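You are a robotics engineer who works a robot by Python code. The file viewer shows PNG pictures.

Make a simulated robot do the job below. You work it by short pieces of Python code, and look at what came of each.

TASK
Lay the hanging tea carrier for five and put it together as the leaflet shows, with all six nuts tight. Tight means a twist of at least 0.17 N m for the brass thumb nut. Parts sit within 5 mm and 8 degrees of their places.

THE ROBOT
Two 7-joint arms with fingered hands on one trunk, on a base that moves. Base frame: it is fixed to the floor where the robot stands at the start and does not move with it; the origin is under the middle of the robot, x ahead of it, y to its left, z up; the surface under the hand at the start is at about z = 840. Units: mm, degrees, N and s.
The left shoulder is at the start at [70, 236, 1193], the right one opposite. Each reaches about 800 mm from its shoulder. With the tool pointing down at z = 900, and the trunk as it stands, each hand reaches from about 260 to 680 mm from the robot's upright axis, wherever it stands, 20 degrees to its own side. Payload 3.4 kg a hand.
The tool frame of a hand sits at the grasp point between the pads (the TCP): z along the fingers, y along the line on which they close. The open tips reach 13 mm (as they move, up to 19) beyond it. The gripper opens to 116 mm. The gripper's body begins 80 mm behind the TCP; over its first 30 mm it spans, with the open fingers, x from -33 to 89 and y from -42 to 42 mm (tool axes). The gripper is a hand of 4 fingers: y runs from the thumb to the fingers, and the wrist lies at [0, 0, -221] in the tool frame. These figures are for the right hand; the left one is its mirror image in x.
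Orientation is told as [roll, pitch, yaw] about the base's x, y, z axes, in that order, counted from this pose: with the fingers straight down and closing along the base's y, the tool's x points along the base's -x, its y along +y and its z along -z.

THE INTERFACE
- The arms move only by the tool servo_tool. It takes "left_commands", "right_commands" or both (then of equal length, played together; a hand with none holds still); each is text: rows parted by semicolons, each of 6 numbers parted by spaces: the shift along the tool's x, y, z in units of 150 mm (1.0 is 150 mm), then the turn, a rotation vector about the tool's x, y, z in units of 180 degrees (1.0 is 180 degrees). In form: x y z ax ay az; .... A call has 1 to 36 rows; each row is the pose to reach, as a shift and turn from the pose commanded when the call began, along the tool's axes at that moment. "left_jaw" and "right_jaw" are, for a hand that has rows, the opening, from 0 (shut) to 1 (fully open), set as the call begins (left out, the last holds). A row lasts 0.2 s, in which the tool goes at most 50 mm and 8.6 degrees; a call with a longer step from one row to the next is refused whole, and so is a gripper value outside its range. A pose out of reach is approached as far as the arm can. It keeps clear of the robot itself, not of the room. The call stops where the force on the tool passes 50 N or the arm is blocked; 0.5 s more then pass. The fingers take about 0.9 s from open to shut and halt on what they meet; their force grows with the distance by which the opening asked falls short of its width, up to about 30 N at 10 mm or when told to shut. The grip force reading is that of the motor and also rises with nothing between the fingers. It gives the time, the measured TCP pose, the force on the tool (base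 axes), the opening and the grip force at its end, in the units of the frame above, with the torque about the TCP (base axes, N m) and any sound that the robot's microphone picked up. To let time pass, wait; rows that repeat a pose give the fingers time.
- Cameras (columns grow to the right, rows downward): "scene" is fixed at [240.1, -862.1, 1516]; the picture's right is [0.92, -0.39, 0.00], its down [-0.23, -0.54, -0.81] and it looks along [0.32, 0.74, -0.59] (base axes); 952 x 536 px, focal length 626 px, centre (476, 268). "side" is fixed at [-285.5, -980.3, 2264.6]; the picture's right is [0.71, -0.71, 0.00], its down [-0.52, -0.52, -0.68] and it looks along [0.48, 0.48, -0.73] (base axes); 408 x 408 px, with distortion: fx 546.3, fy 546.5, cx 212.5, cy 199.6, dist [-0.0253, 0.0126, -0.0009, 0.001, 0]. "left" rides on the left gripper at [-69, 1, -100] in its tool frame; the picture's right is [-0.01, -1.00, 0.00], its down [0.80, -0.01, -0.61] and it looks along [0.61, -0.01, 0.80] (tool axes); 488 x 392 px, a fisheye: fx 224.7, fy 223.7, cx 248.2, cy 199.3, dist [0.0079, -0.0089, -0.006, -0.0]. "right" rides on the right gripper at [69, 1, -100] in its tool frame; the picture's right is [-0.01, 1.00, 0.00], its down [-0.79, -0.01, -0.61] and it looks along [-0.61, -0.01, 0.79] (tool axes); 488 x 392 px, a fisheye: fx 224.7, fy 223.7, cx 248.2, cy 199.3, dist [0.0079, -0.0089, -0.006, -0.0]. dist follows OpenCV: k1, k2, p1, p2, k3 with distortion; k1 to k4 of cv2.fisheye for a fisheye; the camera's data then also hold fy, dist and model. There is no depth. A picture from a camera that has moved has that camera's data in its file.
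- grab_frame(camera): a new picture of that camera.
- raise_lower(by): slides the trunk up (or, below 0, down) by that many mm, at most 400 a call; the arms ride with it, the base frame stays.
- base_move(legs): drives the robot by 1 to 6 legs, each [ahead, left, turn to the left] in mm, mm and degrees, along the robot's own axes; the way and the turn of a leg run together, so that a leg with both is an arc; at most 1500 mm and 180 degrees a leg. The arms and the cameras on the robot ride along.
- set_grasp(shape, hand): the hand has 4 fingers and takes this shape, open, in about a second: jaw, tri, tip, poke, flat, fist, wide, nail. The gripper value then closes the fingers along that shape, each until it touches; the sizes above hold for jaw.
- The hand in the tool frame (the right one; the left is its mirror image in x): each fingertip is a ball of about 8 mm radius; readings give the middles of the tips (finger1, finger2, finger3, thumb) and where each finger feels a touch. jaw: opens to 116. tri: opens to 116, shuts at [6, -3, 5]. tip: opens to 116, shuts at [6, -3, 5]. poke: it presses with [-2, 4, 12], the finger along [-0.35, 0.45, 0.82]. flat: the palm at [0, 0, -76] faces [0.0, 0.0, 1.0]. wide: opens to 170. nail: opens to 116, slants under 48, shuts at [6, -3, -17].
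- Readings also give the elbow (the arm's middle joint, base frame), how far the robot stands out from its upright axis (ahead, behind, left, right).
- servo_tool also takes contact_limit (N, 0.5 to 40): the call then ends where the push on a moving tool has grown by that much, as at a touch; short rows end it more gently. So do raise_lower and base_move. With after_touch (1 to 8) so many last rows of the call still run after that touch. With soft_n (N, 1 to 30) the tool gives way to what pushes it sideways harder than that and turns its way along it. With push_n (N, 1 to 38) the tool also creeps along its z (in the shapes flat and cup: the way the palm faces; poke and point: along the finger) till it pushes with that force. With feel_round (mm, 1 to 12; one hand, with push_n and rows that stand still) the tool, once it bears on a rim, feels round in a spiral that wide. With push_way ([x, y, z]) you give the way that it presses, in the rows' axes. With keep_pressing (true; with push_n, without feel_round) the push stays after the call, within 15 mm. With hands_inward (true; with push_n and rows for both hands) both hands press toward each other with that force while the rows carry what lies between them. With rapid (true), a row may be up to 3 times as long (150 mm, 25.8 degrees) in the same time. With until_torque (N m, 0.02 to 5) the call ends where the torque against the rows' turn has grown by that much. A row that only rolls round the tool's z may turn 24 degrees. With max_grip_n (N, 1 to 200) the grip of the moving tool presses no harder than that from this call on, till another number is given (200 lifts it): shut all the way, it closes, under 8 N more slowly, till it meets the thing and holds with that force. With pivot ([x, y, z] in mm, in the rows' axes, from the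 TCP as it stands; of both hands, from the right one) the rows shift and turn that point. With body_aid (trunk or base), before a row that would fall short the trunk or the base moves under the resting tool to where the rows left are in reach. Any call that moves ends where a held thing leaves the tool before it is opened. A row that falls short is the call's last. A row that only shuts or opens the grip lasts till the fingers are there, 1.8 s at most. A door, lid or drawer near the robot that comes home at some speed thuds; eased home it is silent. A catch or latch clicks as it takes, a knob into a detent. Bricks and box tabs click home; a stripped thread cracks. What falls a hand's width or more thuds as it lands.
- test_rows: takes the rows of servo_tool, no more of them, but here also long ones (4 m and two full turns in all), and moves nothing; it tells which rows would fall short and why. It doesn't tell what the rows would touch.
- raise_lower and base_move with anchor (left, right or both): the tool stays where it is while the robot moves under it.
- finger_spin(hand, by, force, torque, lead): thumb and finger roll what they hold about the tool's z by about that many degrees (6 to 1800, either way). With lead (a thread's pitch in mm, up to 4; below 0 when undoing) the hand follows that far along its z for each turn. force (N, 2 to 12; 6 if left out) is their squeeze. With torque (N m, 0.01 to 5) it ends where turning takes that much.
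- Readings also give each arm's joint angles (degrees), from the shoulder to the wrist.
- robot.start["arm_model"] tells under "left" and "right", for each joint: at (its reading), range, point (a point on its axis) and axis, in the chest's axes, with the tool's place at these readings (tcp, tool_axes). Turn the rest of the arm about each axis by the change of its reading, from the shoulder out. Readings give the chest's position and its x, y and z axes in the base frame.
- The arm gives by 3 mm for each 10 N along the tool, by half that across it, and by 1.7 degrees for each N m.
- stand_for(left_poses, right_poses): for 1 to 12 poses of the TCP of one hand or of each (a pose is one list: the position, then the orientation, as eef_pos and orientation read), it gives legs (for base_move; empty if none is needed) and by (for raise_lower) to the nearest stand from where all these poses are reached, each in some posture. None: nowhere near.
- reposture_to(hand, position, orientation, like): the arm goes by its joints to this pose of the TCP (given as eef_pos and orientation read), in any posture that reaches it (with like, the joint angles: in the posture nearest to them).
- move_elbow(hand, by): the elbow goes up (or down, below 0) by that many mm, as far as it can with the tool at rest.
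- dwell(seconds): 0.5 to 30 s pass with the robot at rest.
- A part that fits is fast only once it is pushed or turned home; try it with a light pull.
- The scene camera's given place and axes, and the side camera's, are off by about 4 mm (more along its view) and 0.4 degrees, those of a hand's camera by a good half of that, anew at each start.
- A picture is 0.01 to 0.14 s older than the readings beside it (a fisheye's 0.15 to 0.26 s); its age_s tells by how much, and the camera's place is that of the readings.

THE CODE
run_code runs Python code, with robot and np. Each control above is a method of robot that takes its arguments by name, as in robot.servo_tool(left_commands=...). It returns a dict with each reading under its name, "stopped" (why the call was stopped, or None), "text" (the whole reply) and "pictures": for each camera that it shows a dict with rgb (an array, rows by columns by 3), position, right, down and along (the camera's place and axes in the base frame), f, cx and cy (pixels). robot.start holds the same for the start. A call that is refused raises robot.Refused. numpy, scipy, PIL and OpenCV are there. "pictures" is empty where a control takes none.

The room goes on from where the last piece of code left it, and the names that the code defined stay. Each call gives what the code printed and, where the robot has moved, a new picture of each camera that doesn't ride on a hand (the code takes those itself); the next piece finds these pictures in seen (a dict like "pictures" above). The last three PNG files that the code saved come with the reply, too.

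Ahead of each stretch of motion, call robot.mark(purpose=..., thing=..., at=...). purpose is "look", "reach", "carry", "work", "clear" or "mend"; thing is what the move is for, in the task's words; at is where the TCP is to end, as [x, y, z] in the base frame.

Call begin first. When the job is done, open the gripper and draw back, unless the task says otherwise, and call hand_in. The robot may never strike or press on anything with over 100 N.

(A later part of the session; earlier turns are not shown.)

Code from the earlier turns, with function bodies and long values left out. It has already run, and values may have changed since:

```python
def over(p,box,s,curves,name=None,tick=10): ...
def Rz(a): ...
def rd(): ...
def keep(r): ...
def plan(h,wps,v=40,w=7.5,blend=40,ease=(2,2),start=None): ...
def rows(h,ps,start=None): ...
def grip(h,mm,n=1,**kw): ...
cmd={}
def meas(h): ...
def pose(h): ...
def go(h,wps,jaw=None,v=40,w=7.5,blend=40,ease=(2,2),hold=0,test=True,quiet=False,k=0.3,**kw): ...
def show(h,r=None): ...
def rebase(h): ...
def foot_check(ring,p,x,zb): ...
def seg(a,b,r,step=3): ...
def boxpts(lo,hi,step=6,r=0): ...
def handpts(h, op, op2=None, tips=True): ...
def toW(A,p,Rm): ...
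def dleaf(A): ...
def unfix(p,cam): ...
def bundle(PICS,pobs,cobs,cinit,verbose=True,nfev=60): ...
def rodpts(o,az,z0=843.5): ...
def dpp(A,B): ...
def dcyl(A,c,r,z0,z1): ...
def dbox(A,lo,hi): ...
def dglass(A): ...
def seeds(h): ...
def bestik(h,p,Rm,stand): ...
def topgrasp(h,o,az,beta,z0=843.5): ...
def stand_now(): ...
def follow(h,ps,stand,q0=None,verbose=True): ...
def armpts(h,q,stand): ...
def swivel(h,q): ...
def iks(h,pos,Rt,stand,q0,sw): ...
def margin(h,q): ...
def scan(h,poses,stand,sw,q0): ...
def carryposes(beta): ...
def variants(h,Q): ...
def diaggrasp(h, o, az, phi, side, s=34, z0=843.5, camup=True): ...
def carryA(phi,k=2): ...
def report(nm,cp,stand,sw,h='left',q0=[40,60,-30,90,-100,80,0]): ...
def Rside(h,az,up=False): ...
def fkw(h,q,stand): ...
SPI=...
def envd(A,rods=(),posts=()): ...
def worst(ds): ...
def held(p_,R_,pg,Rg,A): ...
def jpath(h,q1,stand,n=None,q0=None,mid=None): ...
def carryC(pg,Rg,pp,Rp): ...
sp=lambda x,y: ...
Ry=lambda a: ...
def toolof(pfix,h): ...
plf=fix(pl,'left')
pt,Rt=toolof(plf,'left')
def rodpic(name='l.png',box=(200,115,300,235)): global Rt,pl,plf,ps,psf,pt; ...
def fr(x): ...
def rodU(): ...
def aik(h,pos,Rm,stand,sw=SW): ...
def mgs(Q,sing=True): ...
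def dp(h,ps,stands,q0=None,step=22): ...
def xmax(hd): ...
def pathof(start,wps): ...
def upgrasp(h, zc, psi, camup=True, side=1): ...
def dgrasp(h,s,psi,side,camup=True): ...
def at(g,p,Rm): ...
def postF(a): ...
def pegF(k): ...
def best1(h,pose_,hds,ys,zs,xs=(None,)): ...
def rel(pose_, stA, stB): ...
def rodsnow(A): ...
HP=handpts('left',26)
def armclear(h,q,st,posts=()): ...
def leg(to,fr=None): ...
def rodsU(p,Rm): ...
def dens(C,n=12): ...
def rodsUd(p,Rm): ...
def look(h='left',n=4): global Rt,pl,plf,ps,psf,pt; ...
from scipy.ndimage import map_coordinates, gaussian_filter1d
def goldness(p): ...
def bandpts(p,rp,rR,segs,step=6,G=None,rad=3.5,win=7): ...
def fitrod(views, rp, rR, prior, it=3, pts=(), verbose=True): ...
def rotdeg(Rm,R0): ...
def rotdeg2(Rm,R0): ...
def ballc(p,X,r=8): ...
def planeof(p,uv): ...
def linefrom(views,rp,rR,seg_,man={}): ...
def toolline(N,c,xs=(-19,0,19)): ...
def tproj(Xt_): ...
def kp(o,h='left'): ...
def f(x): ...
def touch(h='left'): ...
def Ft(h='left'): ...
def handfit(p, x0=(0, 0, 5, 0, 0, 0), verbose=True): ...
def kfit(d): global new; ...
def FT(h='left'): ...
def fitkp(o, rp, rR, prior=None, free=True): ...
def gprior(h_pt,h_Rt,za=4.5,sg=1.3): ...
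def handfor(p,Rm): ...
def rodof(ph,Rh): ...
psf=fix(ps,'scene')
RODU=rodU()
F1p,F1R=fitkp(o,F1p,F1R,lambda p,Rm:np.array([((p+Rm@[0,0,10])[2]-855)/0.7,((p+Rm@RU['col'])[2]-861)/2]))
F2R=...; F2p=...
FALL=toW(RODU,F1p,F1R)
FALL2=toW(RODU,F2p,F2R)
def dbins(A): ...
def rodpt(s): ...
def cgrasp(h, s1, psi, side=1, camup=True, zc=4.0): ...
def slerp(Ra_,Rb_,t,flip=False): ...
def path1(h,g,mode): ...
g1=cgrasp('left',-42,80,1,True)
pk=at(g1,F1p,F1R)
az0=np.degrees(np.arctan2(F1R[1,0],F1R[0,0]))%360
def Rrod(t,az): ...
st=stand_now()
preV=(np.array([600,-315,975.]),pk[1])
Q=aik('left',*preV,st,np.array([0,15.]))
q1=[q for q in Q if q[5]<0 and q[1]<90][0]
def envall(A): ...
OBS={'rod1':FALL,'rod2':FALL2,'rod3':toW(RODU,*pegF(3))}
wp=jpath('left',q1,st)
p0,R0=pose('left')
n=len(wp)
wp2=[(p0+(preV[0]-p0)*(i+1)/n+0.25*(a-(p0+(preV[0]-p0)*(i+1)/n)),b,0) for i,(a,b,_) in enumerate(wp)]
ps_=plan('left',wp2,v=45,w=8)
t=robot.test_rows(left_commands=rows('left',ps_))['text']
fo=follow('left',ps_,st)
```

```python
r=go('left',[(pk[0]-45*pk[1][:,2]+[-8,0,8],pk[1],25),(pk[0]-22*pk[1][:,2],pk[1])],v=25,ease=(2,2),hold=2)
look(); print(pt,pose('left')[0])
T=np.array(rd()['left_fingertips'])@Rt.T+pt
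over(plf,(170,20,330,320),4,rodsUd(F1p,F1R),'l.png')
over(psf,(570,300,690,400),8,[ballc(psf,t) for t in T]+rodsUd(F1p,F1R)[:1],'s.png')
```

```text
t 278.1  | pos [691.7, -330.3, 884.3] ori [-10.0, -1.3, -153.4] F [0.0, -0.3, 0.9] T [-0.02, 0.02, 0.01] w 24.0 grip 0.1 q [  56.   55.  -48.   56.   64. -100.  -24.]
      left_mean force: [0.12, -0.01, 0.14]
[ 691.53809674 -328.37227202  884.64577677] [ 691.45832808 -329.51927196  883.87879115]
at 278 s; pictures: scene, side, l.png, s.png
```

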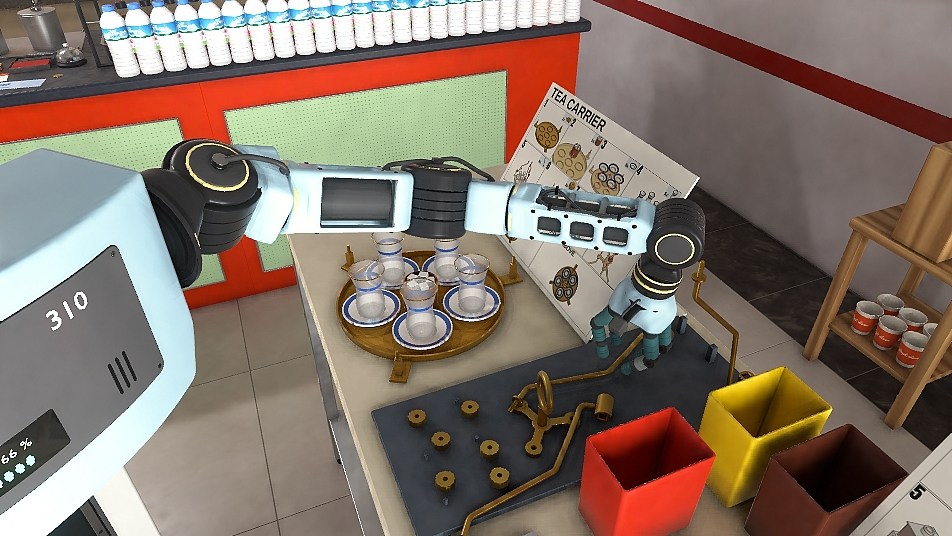

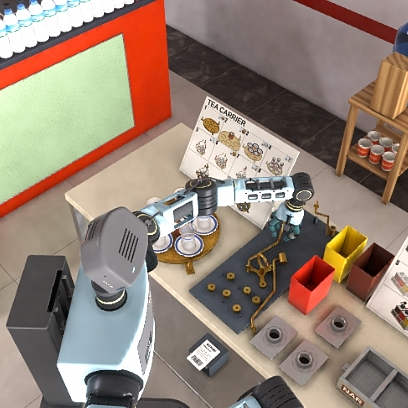

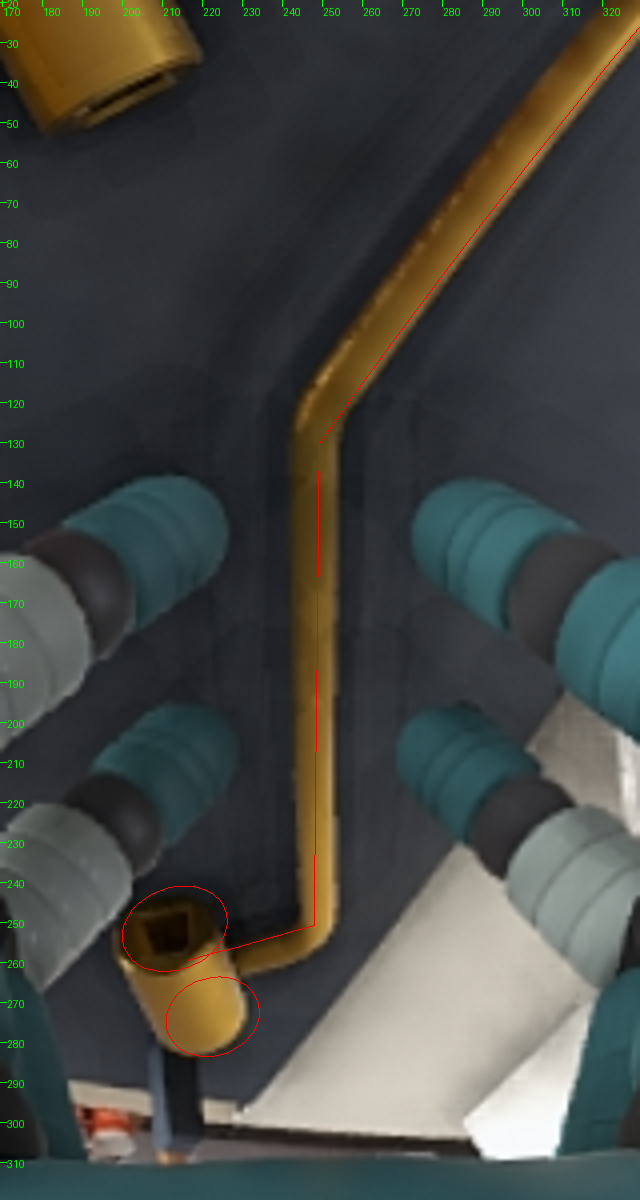

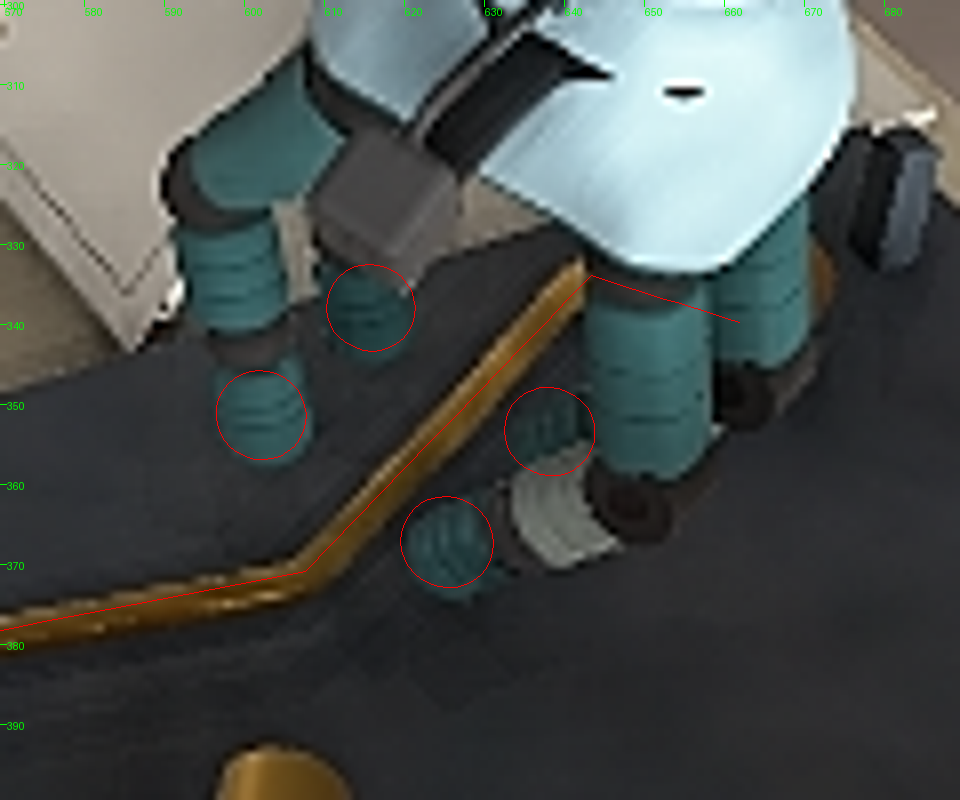

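```python
p0,R0=pose('left')
r=go('left',[(p0+R0@[-4,0,21.8],None)],jaw=16,v=8,ease=(1,1),hold=3,k=0,contact_limit=3)
look(); over(plf,(170,20,330,320),4,[],'l0.png'); pre1=plf
if not r['stopped']:
    r=grip('left',0,n=3,max_grip_n=5); touch()
    look(); over(plf,(170,20,330,320),4,[],'l.png')
```

```text
t 279.8 STOP:stopped in row 5 (left hand): the force on the tool changed by as much as was asked; the commanded pose now lies on the row's line, as far along as the tool got | pos [686.3, -327.9, 867.8] ori [-10.0, -1.2, -153.4] F [-0.2, 0.5, 1.5] T [-0.03, -0.02, 0.01] w 15.9 grip 0.1 q [ 53.  56. -48.  57.  65. -98. -23.]
      left_touch: [-, [22.3, 16.2, 12.9], -, -]
at 280 s; pictures: scene, side, l0.png
```

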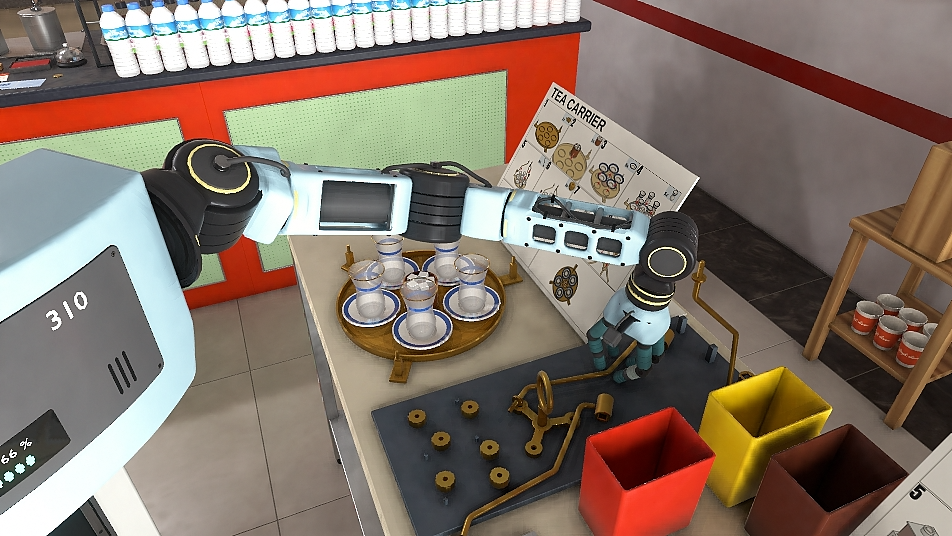

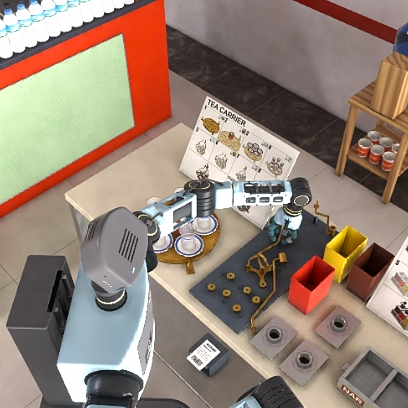

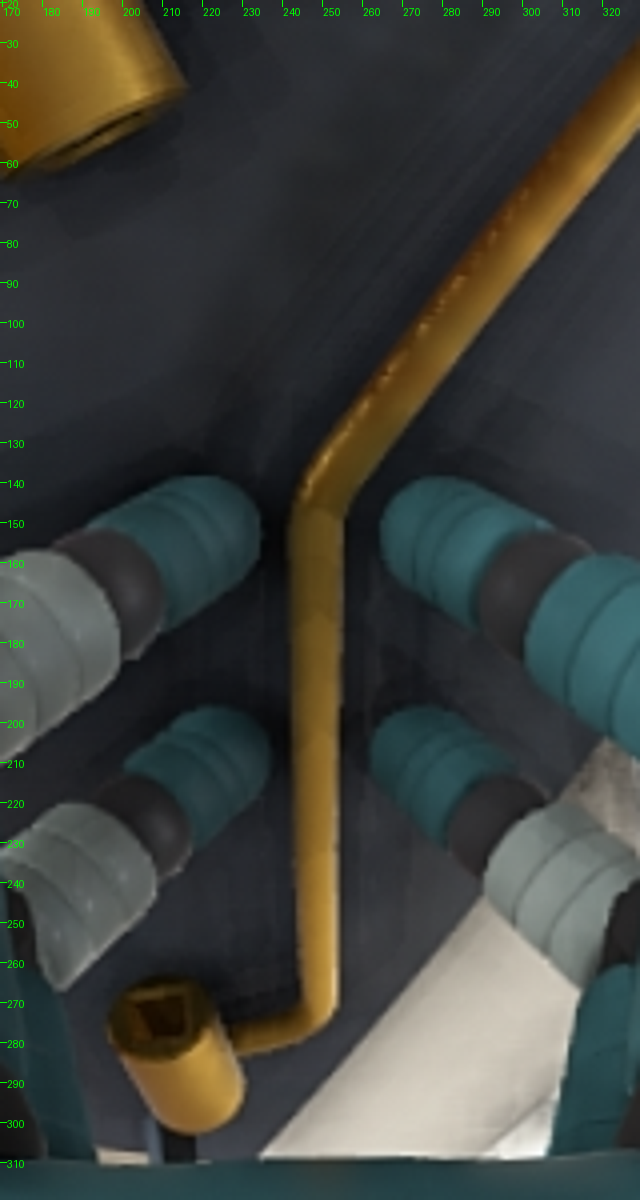

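```python
r=grip('left',0,n=4,max_grip_n=5); touch()
look(); over(plf,(170,20,330,320),4,[],'l.png')
```

```text
t 281.2  | pos [686.4, -327.9, 867.3] ori [-9.9, -1.4, -153.4] F [-0.9, 0.0, -0.1] T [0.04, 0.0, -0.01] w 3.0 grip 4.5 q [ 53.  56. -48.  57.  65. -98. -23.]
      left_mean force: [-0.02, 0.06, 0.43] / left_touch: [[-18.6, 3.1, 3.9], [18.8, 3.3, 3.9], [19.4, -4.2, 3.3], [-18.5, -4.0, 3.9]]
tips [[-18.9, 8.6, 4.7], [19.6, 9.5, 3.7], [18.9, -10.3, 5.3], [-19.1, -9.9, 4.9]] 
 touch-tip dz [np.float64(-0.8), np.float64(0.2), np.float64(-2.0), np.float64(-1.0)] touch z [3.9, 3.9, 3.3, 3.9]
at 281 s; pictures: scene, side, l.png
```

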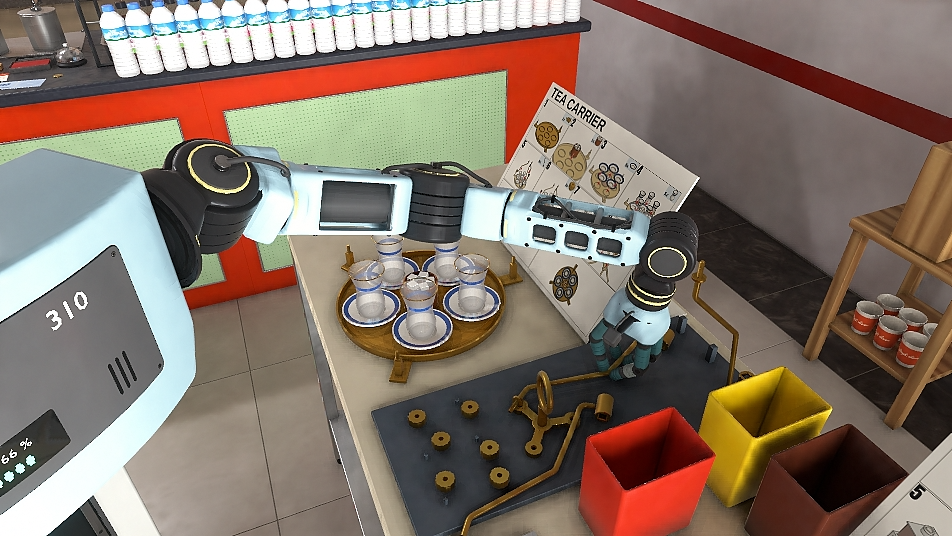

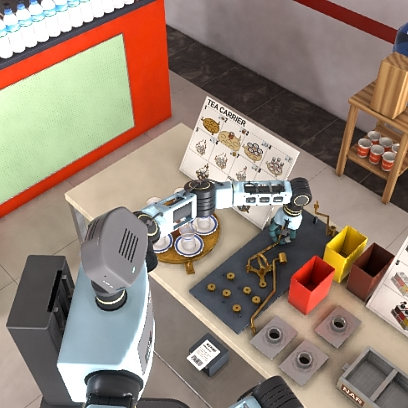

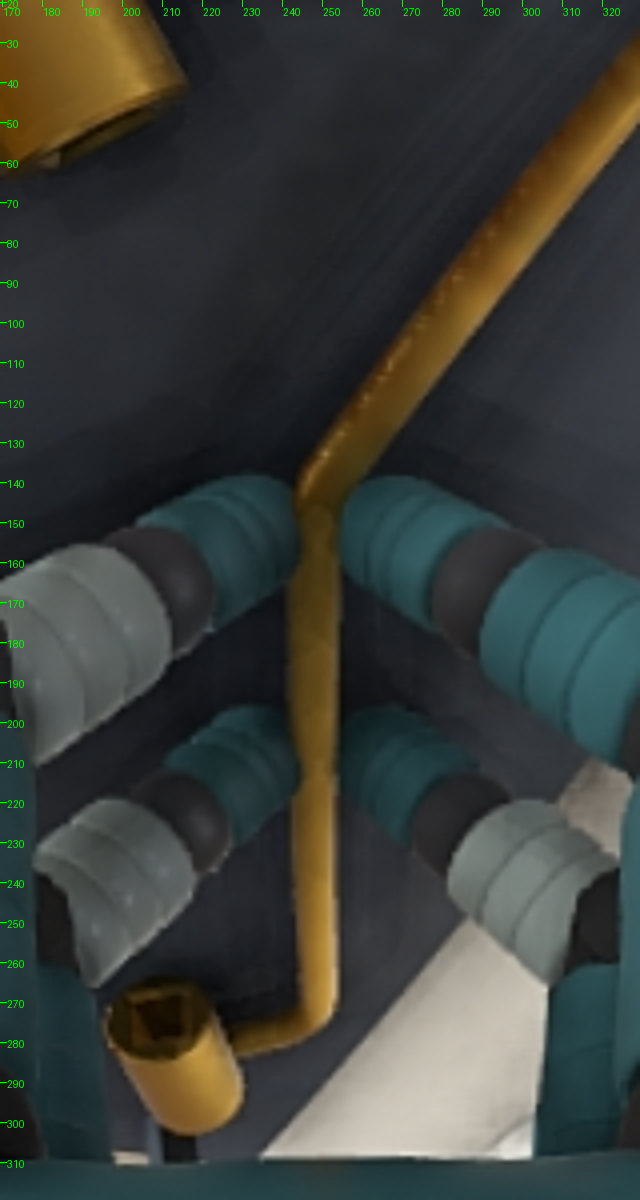

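```python
def tz(h='left',n=1):
    r=rd(); T=np.array(r[h+'_fingertips']); l=[l for l in r['text'].split('\n') if l.startswith(h+'_touch')]
    if not l: return None
    t=eval(l[0].split(':',1)[1].replace('-,','None,').replace('-]','None]')); z=[np.nan if a is None else a[2] for a in t]
    return 'touch z %s mean %.2f | tips z %.2f y %s | w %.1f N %.1f'%(z,np.nanmean(z),T[:,2].mean(),T[:,1].tolist(),r[h+'_grip_width'],r[h+'_finger_force'])
robot.mark(purpose='carry',thing='rod',at=[686,-328,878])
r=keep(robot.servo_tool(left_commands='; '.join(['0 0 0 0 0 0']*3),max_grip_n=9)); print(tz())
cmd['left']=(meas('left')[0],pose('left')[1])
p0,R0=pose('left')
r=go('left',[(p0+[0,0,12],None)],v=3,ease=(1,1),hold=4,k=0); print(tz())
look(); ref1=plf; over(plf,(170,20,330,320),4,[],'l.png')
```

```text
touch z [4.1, 2.8, 2.5, 3.5] mean 3.22 | tips z 4.03 y [9.6, 9.5, -9.6, -8.8] | w 4.1 N 8.8
t 284.0  | pos [685.1, -329.0, 879.8] ori [-9.9, -1.4, -153.4] F [-0.4, -0.6, -1.4] T [0.0, -0.02, 0.0] w 4.6 grip 9.1 q [ 54.  56. -47.  59.  65. -99. -22.]
      left_mean force: [0.0, -0.27, -1.32] / left_touch: [[-19.6, 4.4, 3.5], [17.5, 3.8, 2.2], [19.3, -3.3, 2.6], [-18.0, -3.9, 3.3]]
touch z [3.5, 2.2, 2.6, 3.3] mean 2.90 | tips z 4.08 y [9.6, 9.5, -9.6, -8.3] | w 4.6 N 9.1
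at 284 s; pictures: scene, side, l.png
```

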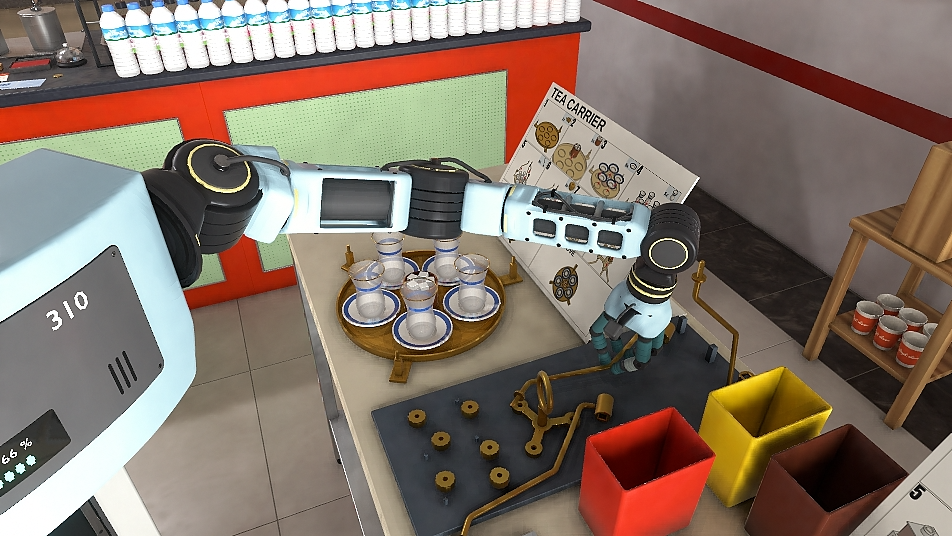

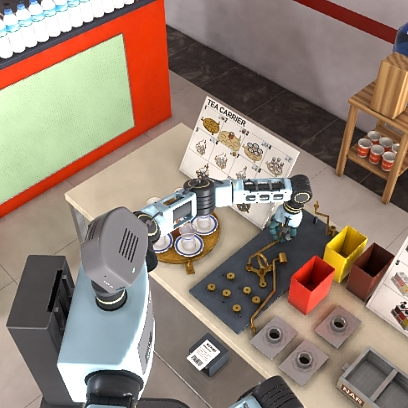

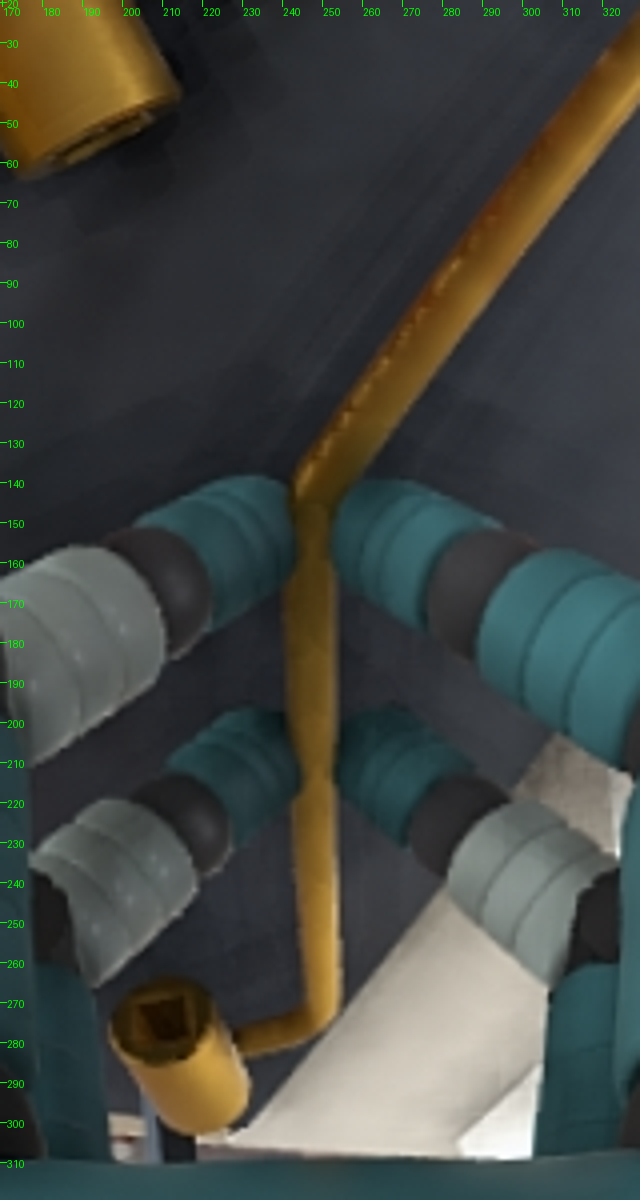

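```python
def rodedges(p,rowsV=(40,60,80,100,120,170,185,230,245,260)):
    G=goldness(p); o=[]
    for v in rowsV:
        u0=248+max(0,(146-v))*0.74; us=np.arange(u0-20,u0+20,.25); g=np.mean([map_coordinates(G,[np.full(len(us),v+k),us-k*(0.74 if v<146 else 0)],order=1) for k in(-2,-1,0,1,2)],0)
        on=np.where(g>0.22)[0]
        o.append(np.nan if not len(on) else round((us[on[0]]+us[on[-1]])/2,1))
    m=G[260:306,192:236]>0.25; yy,xx=np.nonzero(m)
    return o,(round(xx.mean()+192,2),round(yy.mean()+260,2))
print(rodedges(ref1))
for dz_,v_ in ((45,5),(55,12)):
    p0,R0=pose('left')
    r=go('left',[(p0+[-dz_*0.3,0,dz_],None)],v=v_,ease=(2,2),hold=3,k=0,quiet=True); print(r['stopped'],r['left_eef_pos'],tz())
    look(); print(rodedges(plf))
    if r['stopped']: break
over(plf,(170,20,330,320),4,[],'l.png')
```

```text
([np.float64(324.1), np.float64(308.5), np.float64(293.3), np.float64(278.5), np.float64(263.9), np.float64(246.9), np.float64(247.2), np.float64(248.2), np.float64(248.9), np.float64(249.6)], (np.float64(215.84), np.float64(283.3)))
None [672.8, -329.9, 922.9] touch z [4.1, 2.7, 2.9, 3.2] mean 3.22 | tips z 4.08 y [9.6, 9.5, -9.6, -8.3] | w 4.6 N 8.9
([np.float64(323.9), np.float64(308.4), np.float64(293.1), np.float64(278.3), np.float64(263.9), np.float64(246.8), np.float64(247.1), np.float64(248.1), np.float64(248.9), np.float64(249.8)], (np.float64(214.44), np.float64(284.85)))
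None [655.7, -329.7, 978.1] touch z [4.0, 2.6, 3.4, 3.4] mean 3.35 | tips z 4.17 y [9.6, 7.6, -10.4, -8.3] | w 4.5 N 9.0
([np.float64(323.2), np.float64(307.6), np.float64(292.7), np.float64(278.0), np.float64(263.7), np.float64(247.0), np.float64(247.4), np.float64(248.5), np.float64(249.4), np.float64(250.4)], (np.float64(215.0), np.float64(284.11)))
at 289 s; pictures: scene, side, l.png
```

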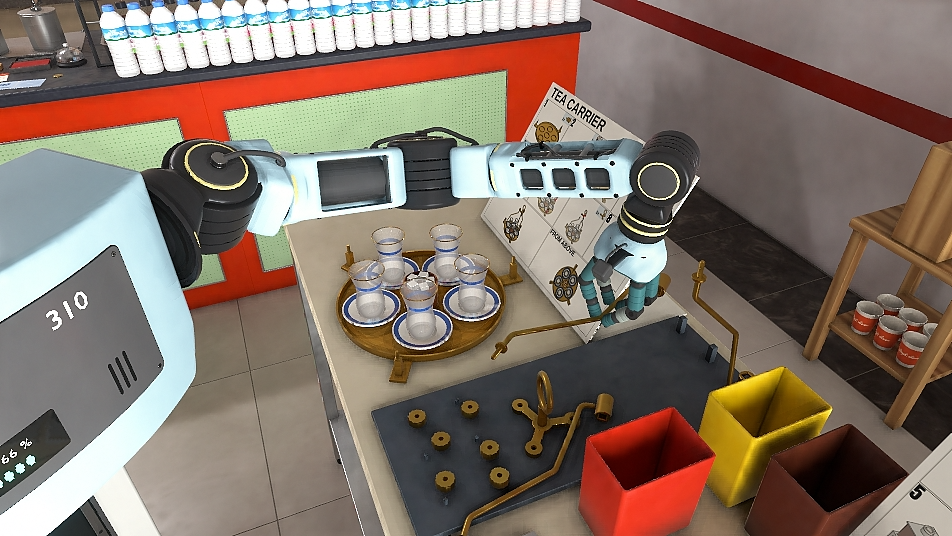

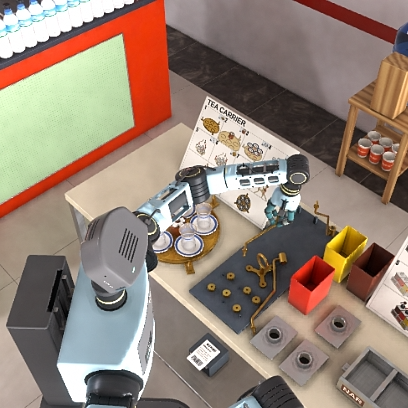

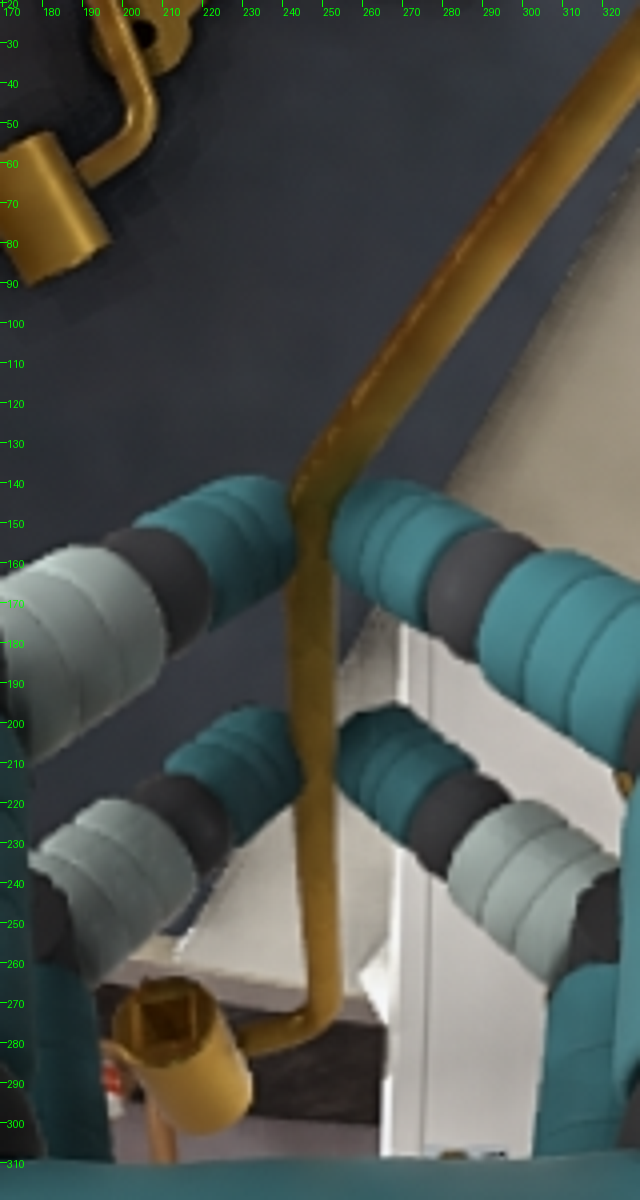

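```python
stA=stand_now(); stB=(-130,-690,-15,stA[3]); print(rel(meas('left'),stA,stB)[0],rel(meas('right'),stA,stB)[0])
robot.mark(purpose='carry',thing='rod',at=rel(meas('left'),stA,stB)[0].round().tolist())
r=keep(robot.base_move(legs=[leg(stB[:3])],contact_limit=6)); show('left'); print(r['robot x, y, heading'],tz())
cmd['left']=meas('left'); cmd['right']=meas('right')
look(); print(rodedges(plf)); over(plf,(170,20,330,320),4,[],'l.png')
```

```text
[ 442.70775469 -334.23564299  978.1       ] [  166.69999188 -1055.89254545  1174.9       ]
t 297.4  | pos [445.8, -337.6, 979.2] ori [-10.0, -1.4, -122.2] F [1.2, -0.4, -1.2] T [-0.03, 0.02, 0.0] w 4.6 grip 8.8 q [  58.   63.  -42.   74.   70. -113.  -15.]
      left_touch: [[-19.3, 4.0, 3.4], [18.0, 2.8, 1.9], [19.8, -3.9, 3.0], [-17.9, -3.6, 3.4]]
[-128.7, -693.1, -15.1] touch z [3.4, 1.9, 3.0, 3.4] mean 2.93 | tips z 4.22 y [9.6, 7.6, -10.4, -9.0] | w 4.6 N 8.8
([np.float64(323.7), np.float64(308.5), np.float64(293.3), np.float64(278.8), np.float64(271.2), np.float64(247.4), np.float64(247.9), np.float64(254.4), np.float64(248.9), np.float64(241.1)], (np.float64(218.56), np.float64(282.05)))
at 297 s; pictures: scene, side, l.png
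```

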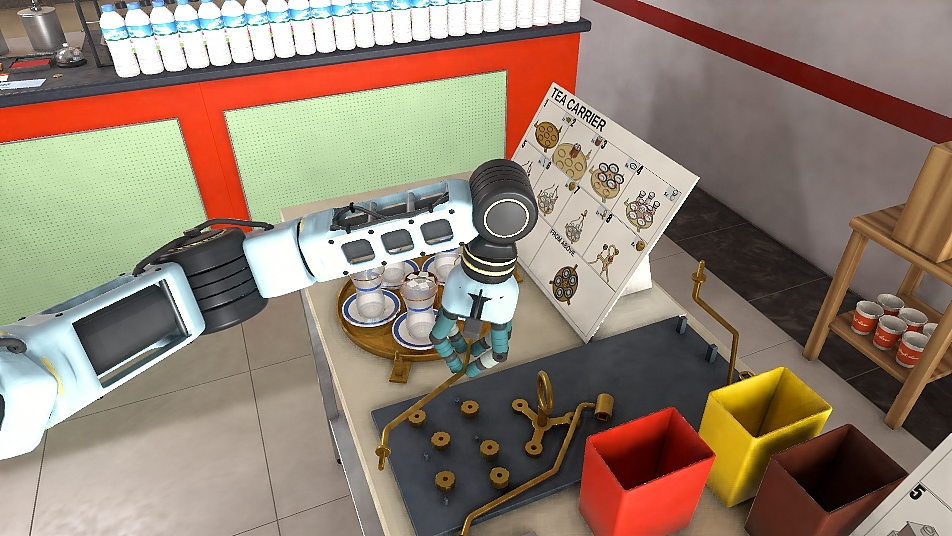

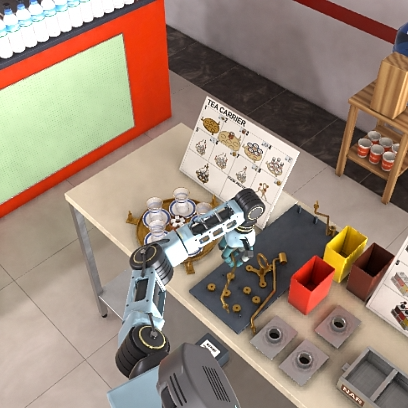

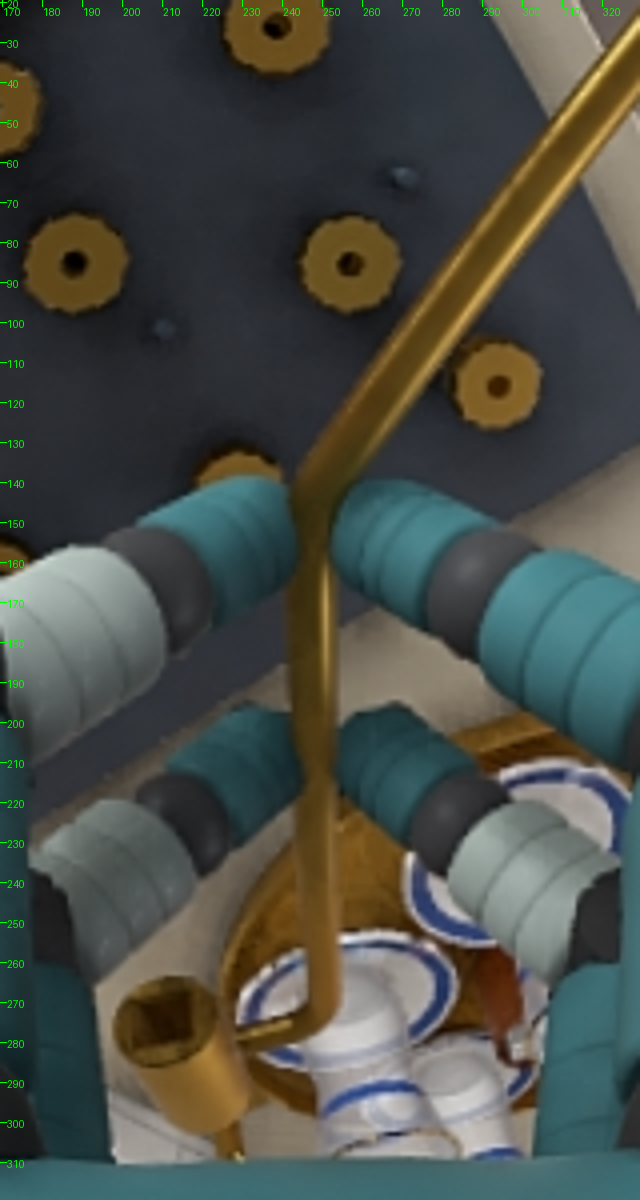

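```python
st=stand_now(); q0=np.array(rd()['left_joint angles']); p0,R0=pose('left')
# rod in the hand (nominal grasp, shifted as seen)
gp,gR=g1; hR=gR.T; hp=-gR.T@gp+[3.0,0,-1]
def rodof(ph,Rh): return ph+Rh@hp,Rh@hR
def handfor(p,Rm): Rh=Rm@hR.T; return p-Rh@hp,Rh
Rr0=R0@hR; azs=np.degrees(np.arctan2(Rr0[1,0],Rr0[0,0]))%360; print(azs,Rr0.round(2))
def Rrod2(t,az): return Rz(az-azs)@slerp(Rr0,Rz(azs),t)
OBS={'rod2':FALL2,'rod3':toW(RODU,*pegF(3))}
best=[]
for pe in ((450,-350,1015),(420,-330,1015),(480,-320,1030),(390,-330,1015)):
  for pw in (0.6,1,1.6):
    ts=np.linspace(0,1,9)[1:]
    wp=[(p0+(np.array(pe)-p0)*t,Rrod2(t**pw,azs+(480-azs)*t)@gR,0) for t in ts]
    P_=[(p0,R0)]+plan('left',wp,v=30,w=5,ease=(0,0))
    b,Q=dp('left',P_,st,q0,step=18); fo=follow('left',P_,st,verbose=False)
    print(pe,pw,round(b),Q[-1].round(),'follow',fo[-1][0].round(),round(max(e for q,e in fo),1),min(worst([envall(toW(RODU,*rodof(a,b_))) for a,b_ in P_]).values()),
          'every row' in robot.test_rows(left_commands=rows('left',P_[1:][:36]))['text'],len(P_))
```

```text
336.6328641799521 [[ 0.92  0.01 -0.4 ]
 [-0.4   0.02 -0.92]
 [-0.    1.    0.02]]
(450, -350, 1015) 0.6 6 [-13.  -7.  27. 129. -16. -27.  96.] follow [ 108.   94. -145.  129.  149.   78.   19.] 0.0 46 True 36
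(450, -350, 1015) 1 6 [-13.  -7.  27. 129. -16. -27.  96.] follow [  74.   92. -112.  129.  150.   79.   21.] 0.0 50 True 35
(450, -350, 1015) 1.6 6 [-13.  -7.  27. 129. -16. -27.  96.] follow [  9.  93. -48. 129. 151.  80.  23.] 0.0 52 True 36
(420, -330, 1015) 0.6 6 [-17. -11.  33. 133.  -1. -25.  83.] follow [ 108.  107. -145.  133.  142.   72.   15.] 0.0 46 True 36
(420, -330, 1015) 1 6 [-17. -11.  33. 133.  -1. -25.  83.] follow [  93.  102. -132.  133.  144.   75.   19.] 0.0 50 True 35
(420, -330, 1015) 1.6 6 [-17. -11.  33. 133.  -1. -25.  83.] follow [ 31.  99. -75. 133. 148.  81.  28.] 0.0 52 True 36
(480, -320, 1030) 0.6 6 [ -5.  -3.  32. 123.  -6. -29.  86.] follow [ 115.   98. -145.  123.  151.   68.   16.] 0.0 55 True 36
(480, -320, 1030) 1 6 [ -5.  -3.  32. 123.  -6. -29.  86.] follow [  72.   94. -105.  123.  153.   70.   20.] 0.0 55 True 35
(480, -320, 1030) 1.6 6 [ -5.  -3.  32. 123.  -6. -29.  86.] follow [  9.  96. -45. 123. 155.  73.  25.] 0.0 51 True 36
(390, -330, 1015) 0.6 6 [-22. -16.  35. 138.   6. -23.  76.] follow [ 105.  114. -145.  138.  137.   71.   13.] 0.0 46 True 36
(390, -330, 1015) 1 5 [-22. -16.  35. 138.   6. -23.  76.] follow [ 105.  114. -145.  138.  137.   71.   13.] 0.0 50 True 35
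(390, -330, 1015) 1.6 4 [-22. -16.  35. 138.   6. -23.  76.] follow [ 41. 102. -89. 138. 144.  83.  29.] 0.0 52 True 36
at 297 s; pictures: scene, side
```

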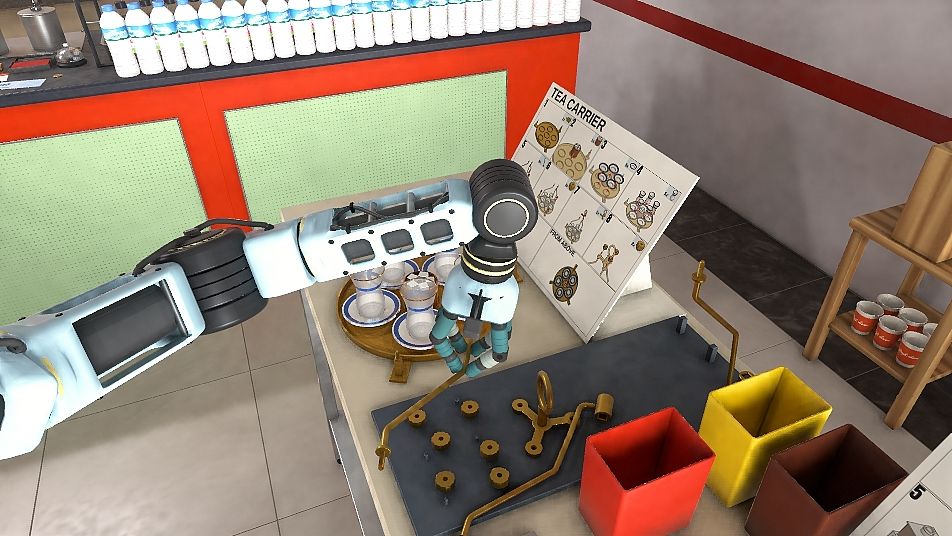

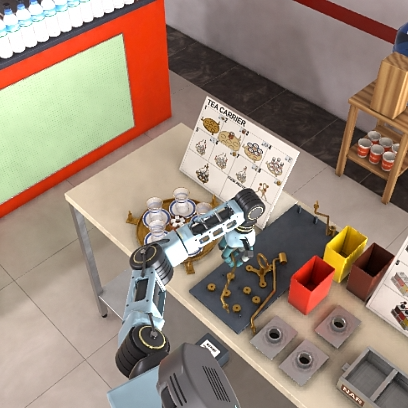

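```python
for pe in ((600,-370,1050),(620,-340,1040),(590,-420,1070)):
  for pw in (0.6,1,1.5):
    ts=np.linspace(0,1,9)[1:]
    wp=[(p0+(np.array(pe)-p0)*[t**1.3,t,t**0.8],Rrod2(t**pw,azs+(480-azs)*t)@gR,0) for t in ts]
    P_=[(p0,R0)]+plan('left',wp,v=30,w=5,ease=(0,0))
    b,Q=dp('left',P_,st,q0,step=18); fo=follow('left',P_,st,verbose=False); qq=np.array([q for q,e in fo])
    print(pe,pw,round(b),Q[-1].round() if Q is not None else '','follow',qq[-1].round(),'q2max',qq[:,1].max().round(),'q4min',qq[:,3].min().round(),'step',np.abs(np.diff(qq,axis=0)).max().round(),round(max(e for q,e in fo),1),worst([envall(toW(RODU,*rodof(a,b_))) for a,b_ in P_]),
          'every row' in robot.test_rows(left_commands=rows('left',P_[1:][:36]))['text'],len(P_))
```

```text
(600, -370, 1050) 0.6 6 [ 17.   6.  19. 100. -29. -32. 107.] follow [ 54.  71. -72. 100. 161.  64.   6.] q2max 97.0 q4min 45.0 step 31.0 0.7 {'leaf': 143, 'glass': 87, 'bins': 129, 'table': 70, 'spider': 19, 'rod2': 81, 'rod3': 52} True 36
(600, -370, 1050) 1 6 [ 17.   6.  19. 100. -29. -32. 107.] follow [-64. 113.  30. 101. 162.  65.  34.] q2max 133.0 q4min 55.0 step 33.0 23.7 {'leaf': 143, 'glass': 76, 'bins': 110, 'table': 80, 'spider': 19, 'rod2': 81, 'rod3': 52} True 35
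(600, -370, 1050) 1.5 6 [ 17.   6.  19. 100. -29. -32. 107.] follow [ 23.  60. -30. 100. -25. -58. 170.] q2max 96.0 q4min 58.0 step 22.0 0.0 {'leaf': 143, 'glass': 75, 'bins': 90, 'table': 84, 'spider': 16, 'rod2': 81, 'rod3': 52} True 36
(620, -340, 1040) 0.6 6 [ 20.   9.  23.  92. -25. -27. 104.] follow [ 72.  71. -94.  92. 162.  59.  15.] q2max 96.0 q4min 41.0 step 35.0 0.2 {'leaf': 110, 'glass': 83, 'bins': 132, 'table': 65, 'spider': 32, 'rod2': 89, 'rod3': 41} True 36
(620, -340, 1040) 1 6 [ 20.   9.  23.  92. -25. -27. 104.] follow [-64. 116.  27.  93. 162.  60.  39.] q2max 116.0 q4min 51.0 step 24.0 21.1 {'leaf': 110, 'glass': 69, 'bins': 110, 'table': 72, 'spider': 33, 'rod2': 89, 'rod3': 41} True 35
(620, -340, 1040) 1.5 6 [ 20.   9.  23.  92. -25. -27. 104.] follow [ 22.  58. -26.  92. -27. -51. 170.] q2max 93.0 q4min 54.0 step 24.0 0.0 {'leaf': 110, 'glass': 66, 'bins': 86, 'table': 75, 'spider': 34, 'rod2': 89, 'rod3': 41} True 36
(590, -420, 1070) 0.6 6 [ 17.   4.  12. 104. -37. -39. 112.] follow [-64. 115.  33. 107. 162.  70.  30.] q2max 118.0 q4min 48.0 step 38.0 36.2 {'leaf': 185, 'glass': 94, 'bins': 85, 'table': 81, 'spider': 3, 'rod2': 89, 'rod3': 72} True 36
(590, -420, 1070) 1 6 [ 17.   4.  12. 104. -37. -39. 112.] follow [ 29.  57. -35. 104. -24. -67. 165.] q2max 103.0 q4min 58.0 step 38.0 0.1 {'leaf': 185, 'glass': 88, 'bins': 85, 'table': 95, 'spider': 4, 'rod2': 90, 'rod3': 72} True 35
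(590, -420, 1070) 1.5 6 [ 17.   4.  12. 104. -37. -39. 112.] follow [ 35.  61. -44. 104. -22. -68. 170.] q2max 94.0 q4min 61.0 step 17.0 0.0 {'leaf': 185, 'glass': 89, 'bins': 85, 'table': 102, 'spider': 7, 'rod2': 91, 'rod3': 72} True 36
at 297 s; pictures: scene, side
```

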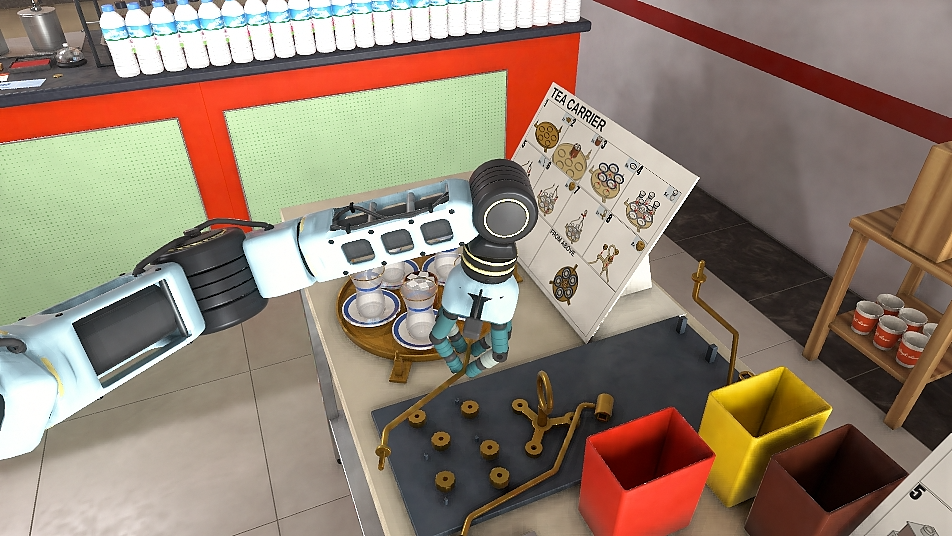

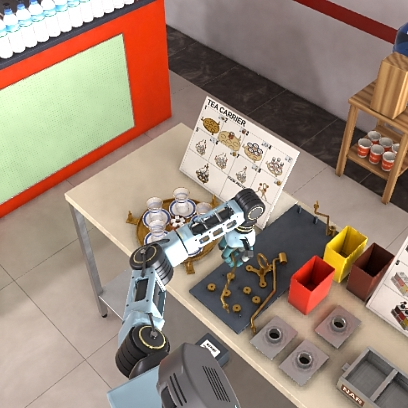

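```python
Rend=Rz(120)@gR; cands=[]
for pe in ((600,-350,1050),(560,-300,1040),(620,-300,1040),(520,-260,1050)):
  for sw_ in (-70,-50,-30):
    for q1 in aik('left',np.array(pe),Rend,st,np.array([sw_]))[:2]:
        if mgs(q1[None])[0]<8: continue
        wp=jpath('left',q1,st); P_=[(p0,R0)]+plan('left',wp,v=30,w=5,ease=(0,0))
        fo=follow('left',P_,st,verbose=False); qq=np.array([q for q,e in fo]); w_=worst([envall(toW(RODU,*rodof(a,b_))) for a,b_ in P_[::2]]); wh=worst([envall(toW(HP,a,b_)) for a,b_ in P_[::3]])
        PP=np.array([a for a,b in P_])
        print(pe,sw_,q1.round(),'follow',qq[-1].round(),'q2max',qq[:,1].max().round(),'step',np.abs(np.diff(qq,axis=0)).max().round(),round(max(e for q,e in fo),1),'rod',min(w_.values()),min(w_,key=w_.get),'hand',min(wh.values()),'mid',PP[len(PP)//2].round(),len(P_))
```

```text
(600, -350, 1050) -70 [ 12.  22.  11.  99. -29. -37. 126.] follow [ 11.  45.  -6.  99. -29. -48. 153.] q2max 63.0 step 6.0 0.0 rod -4 bins hand 2 mid [ 606. -406.  977.] 34
(600, -350, 1050) -70 [ 12.  22.  11.  99. 151.  37. -54.] follow [ 38. -21.  53.  99.   8. -25.  33.] q2max 63.0 step 20.0 0.0 rod 1 rod3 hand -7 mid [ 571. -634. 1133.] 43
(600, -350, 1050) -50 [ 10.  38.  -0.  99. -30. -45. 145.] follow [ 14.  56. -17.  99. -27. -53. 164.] q2max 63.0 step 6.0 0.0 rod -11 spider hand -9 mid [ 582. -348.  961.] 36
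(600, -350, 1050) -50 [ 10.  38.  -0.  99. 150.  45. -35.] follow [ 38. -21.  53.  99.   8. -25.  33.] q2max 63.0 step 12.0 0.0 rod -2 rod3 hand 1 mid [ 585. -600. 1103.] 40
(600, -350, 1050) -30 [ 13.  54. -15.  99. -28. -52. 162.] follow [ 18.  61. -25.  99. -25. -55. 170.] q2max 64.0 step 6.0 0.0 rod -32 spider hand 12 mid [ 558. -295.  960.] 38
(600, -350, 1050) -30 [ 13.  54. -15.  99. 152.  52. -18.] follow [ 34. -18.  47.  99.   3. -25.  43.] q2max 63.0 step 10.0 0.0 rod 3 bins hand 0 mid [ 592. -566. 1078.] 38
(560, -300, 1040) -70 [  2.  21.  22. 105. -19. -32. 117.] follow [ -4.  39.  12. 105. -27. -39. 144.] q2max 63.0 step 6.0 0.0 rod -4 bins hand -2 mid [ 599. -421.  972.] 34
(560, -300, 1040) -50 [ -3.  37.  13. 105. -26. -38. 141.] follow [ -8.  61.   0. 105. -28. -49. 170.] q2max 66.0 step 7.0 0.0 rod -11 spider hand -20 mid [ 573. -354.  948.] 35
(560, -300, 1040) -50 [ -3.  37.  13. 105. 154.  38. -39.] follow [ -7.  56.   3. 105. 152.  46. -16.] q2max 63.0 step 9.0 0.0 rod -4 bins hand 1 mid [ 563. -594. 1096.] 40
(560, -300, 1040) -30 [ -7.  53.   5. 105. -28. -45. 161.] follow [ -8.  61.   0. 105. -28. -49. 170.] q2max 76.0 step 11.0 0.0 rod -24 spider hand 8 mid [ 545. -292.  942.] 37
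(560, -300, 1040) -30 [ -7.  53.   5. 105. 152.  45. -19.] follow [ -6.  71.  -8. 105. 154.  53.   1.] q2max 71.0 step 15.0 0.0 rod -4 bins hand -8 mid [ 571. -553. 1060.] 38
(620, -300, 1040) -70 [ 15.  25.  16.  90. -24. -29. 122.] follow [ 12.  41.   2.  90. -28. -36. 147.] q2max 63.0 step 6.0 0.0 rod -4 bins hand 3 mid [ 618. -379.  984.] 34
(620, -300, 1040) -50 [ 12.  39.   4.  90. -28. -35. 144.] follow [ 13.  54. -10.  90. -28. -41. 163.] q2max 63.0 step 6.0 0.0 rod -12 spider hand 3 mid [ 593. -323.  965.] 36
(620, -300, 1040) -50 [ 12.  39.   4.  90. 152.  35. -36.] follow [ 37.  -9.  52.  90.  13. -25.  35.] q2max 63.0 step 16.0 0.0 rod -12 rod3 hand 9 mid [ 595. -570. 1092.] 39
(620, -300, 1040) -30 [ 13.  54. -11.  90. -28. -42. 163.] follow [ 16.  60. -18.  90. -27. -44. 170.] q2max 64.0 step 6.0 0.0 rod -25 spider hand 26 mid [ 567. -273.  960.] 38
(620, -300, 1040) -30 [ 13.  54. -11.  90. 152.  42. -17.] follow [ 33.  -6.  47.  90.   9. -24.  46.] q2max 63.0 step 12.0 0.0 rod 4 rod3 hand -2 mid [ 601. -536. 1060.] 37
(520, -260, 1050) -70 [ -4.  19.  32. 112.  -4. -31. 104.] follow [-12.  31.  27. 112. -14. -33. 127.] q2max 63.0 step 6.0 0.0 rod -4 bins hand 6 mid [ 587. -443.  978.] 33
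(520, -260, 1050) -50 [-14.  34.  26. 112. -16. -34. 132.] follow [-26.  55.  22. 112. -25. -42. 164.] q2max 74.0 step 8.0 0.0 rod -8 spider hand -16 mid [ 568. -371.  947.] 34
(520, -260, 1050) -30 [-23.  50.  23. 112. -24. -40. 157.] follow [-30.  60.  22. 112. -26. -44. 170.] q2max 88.0 step 38.0 0.1 rod -24 spider hand 1 mid [ 538. -302.  931.] 37
at 297 s; pictures: none, as the robot has not moved
```

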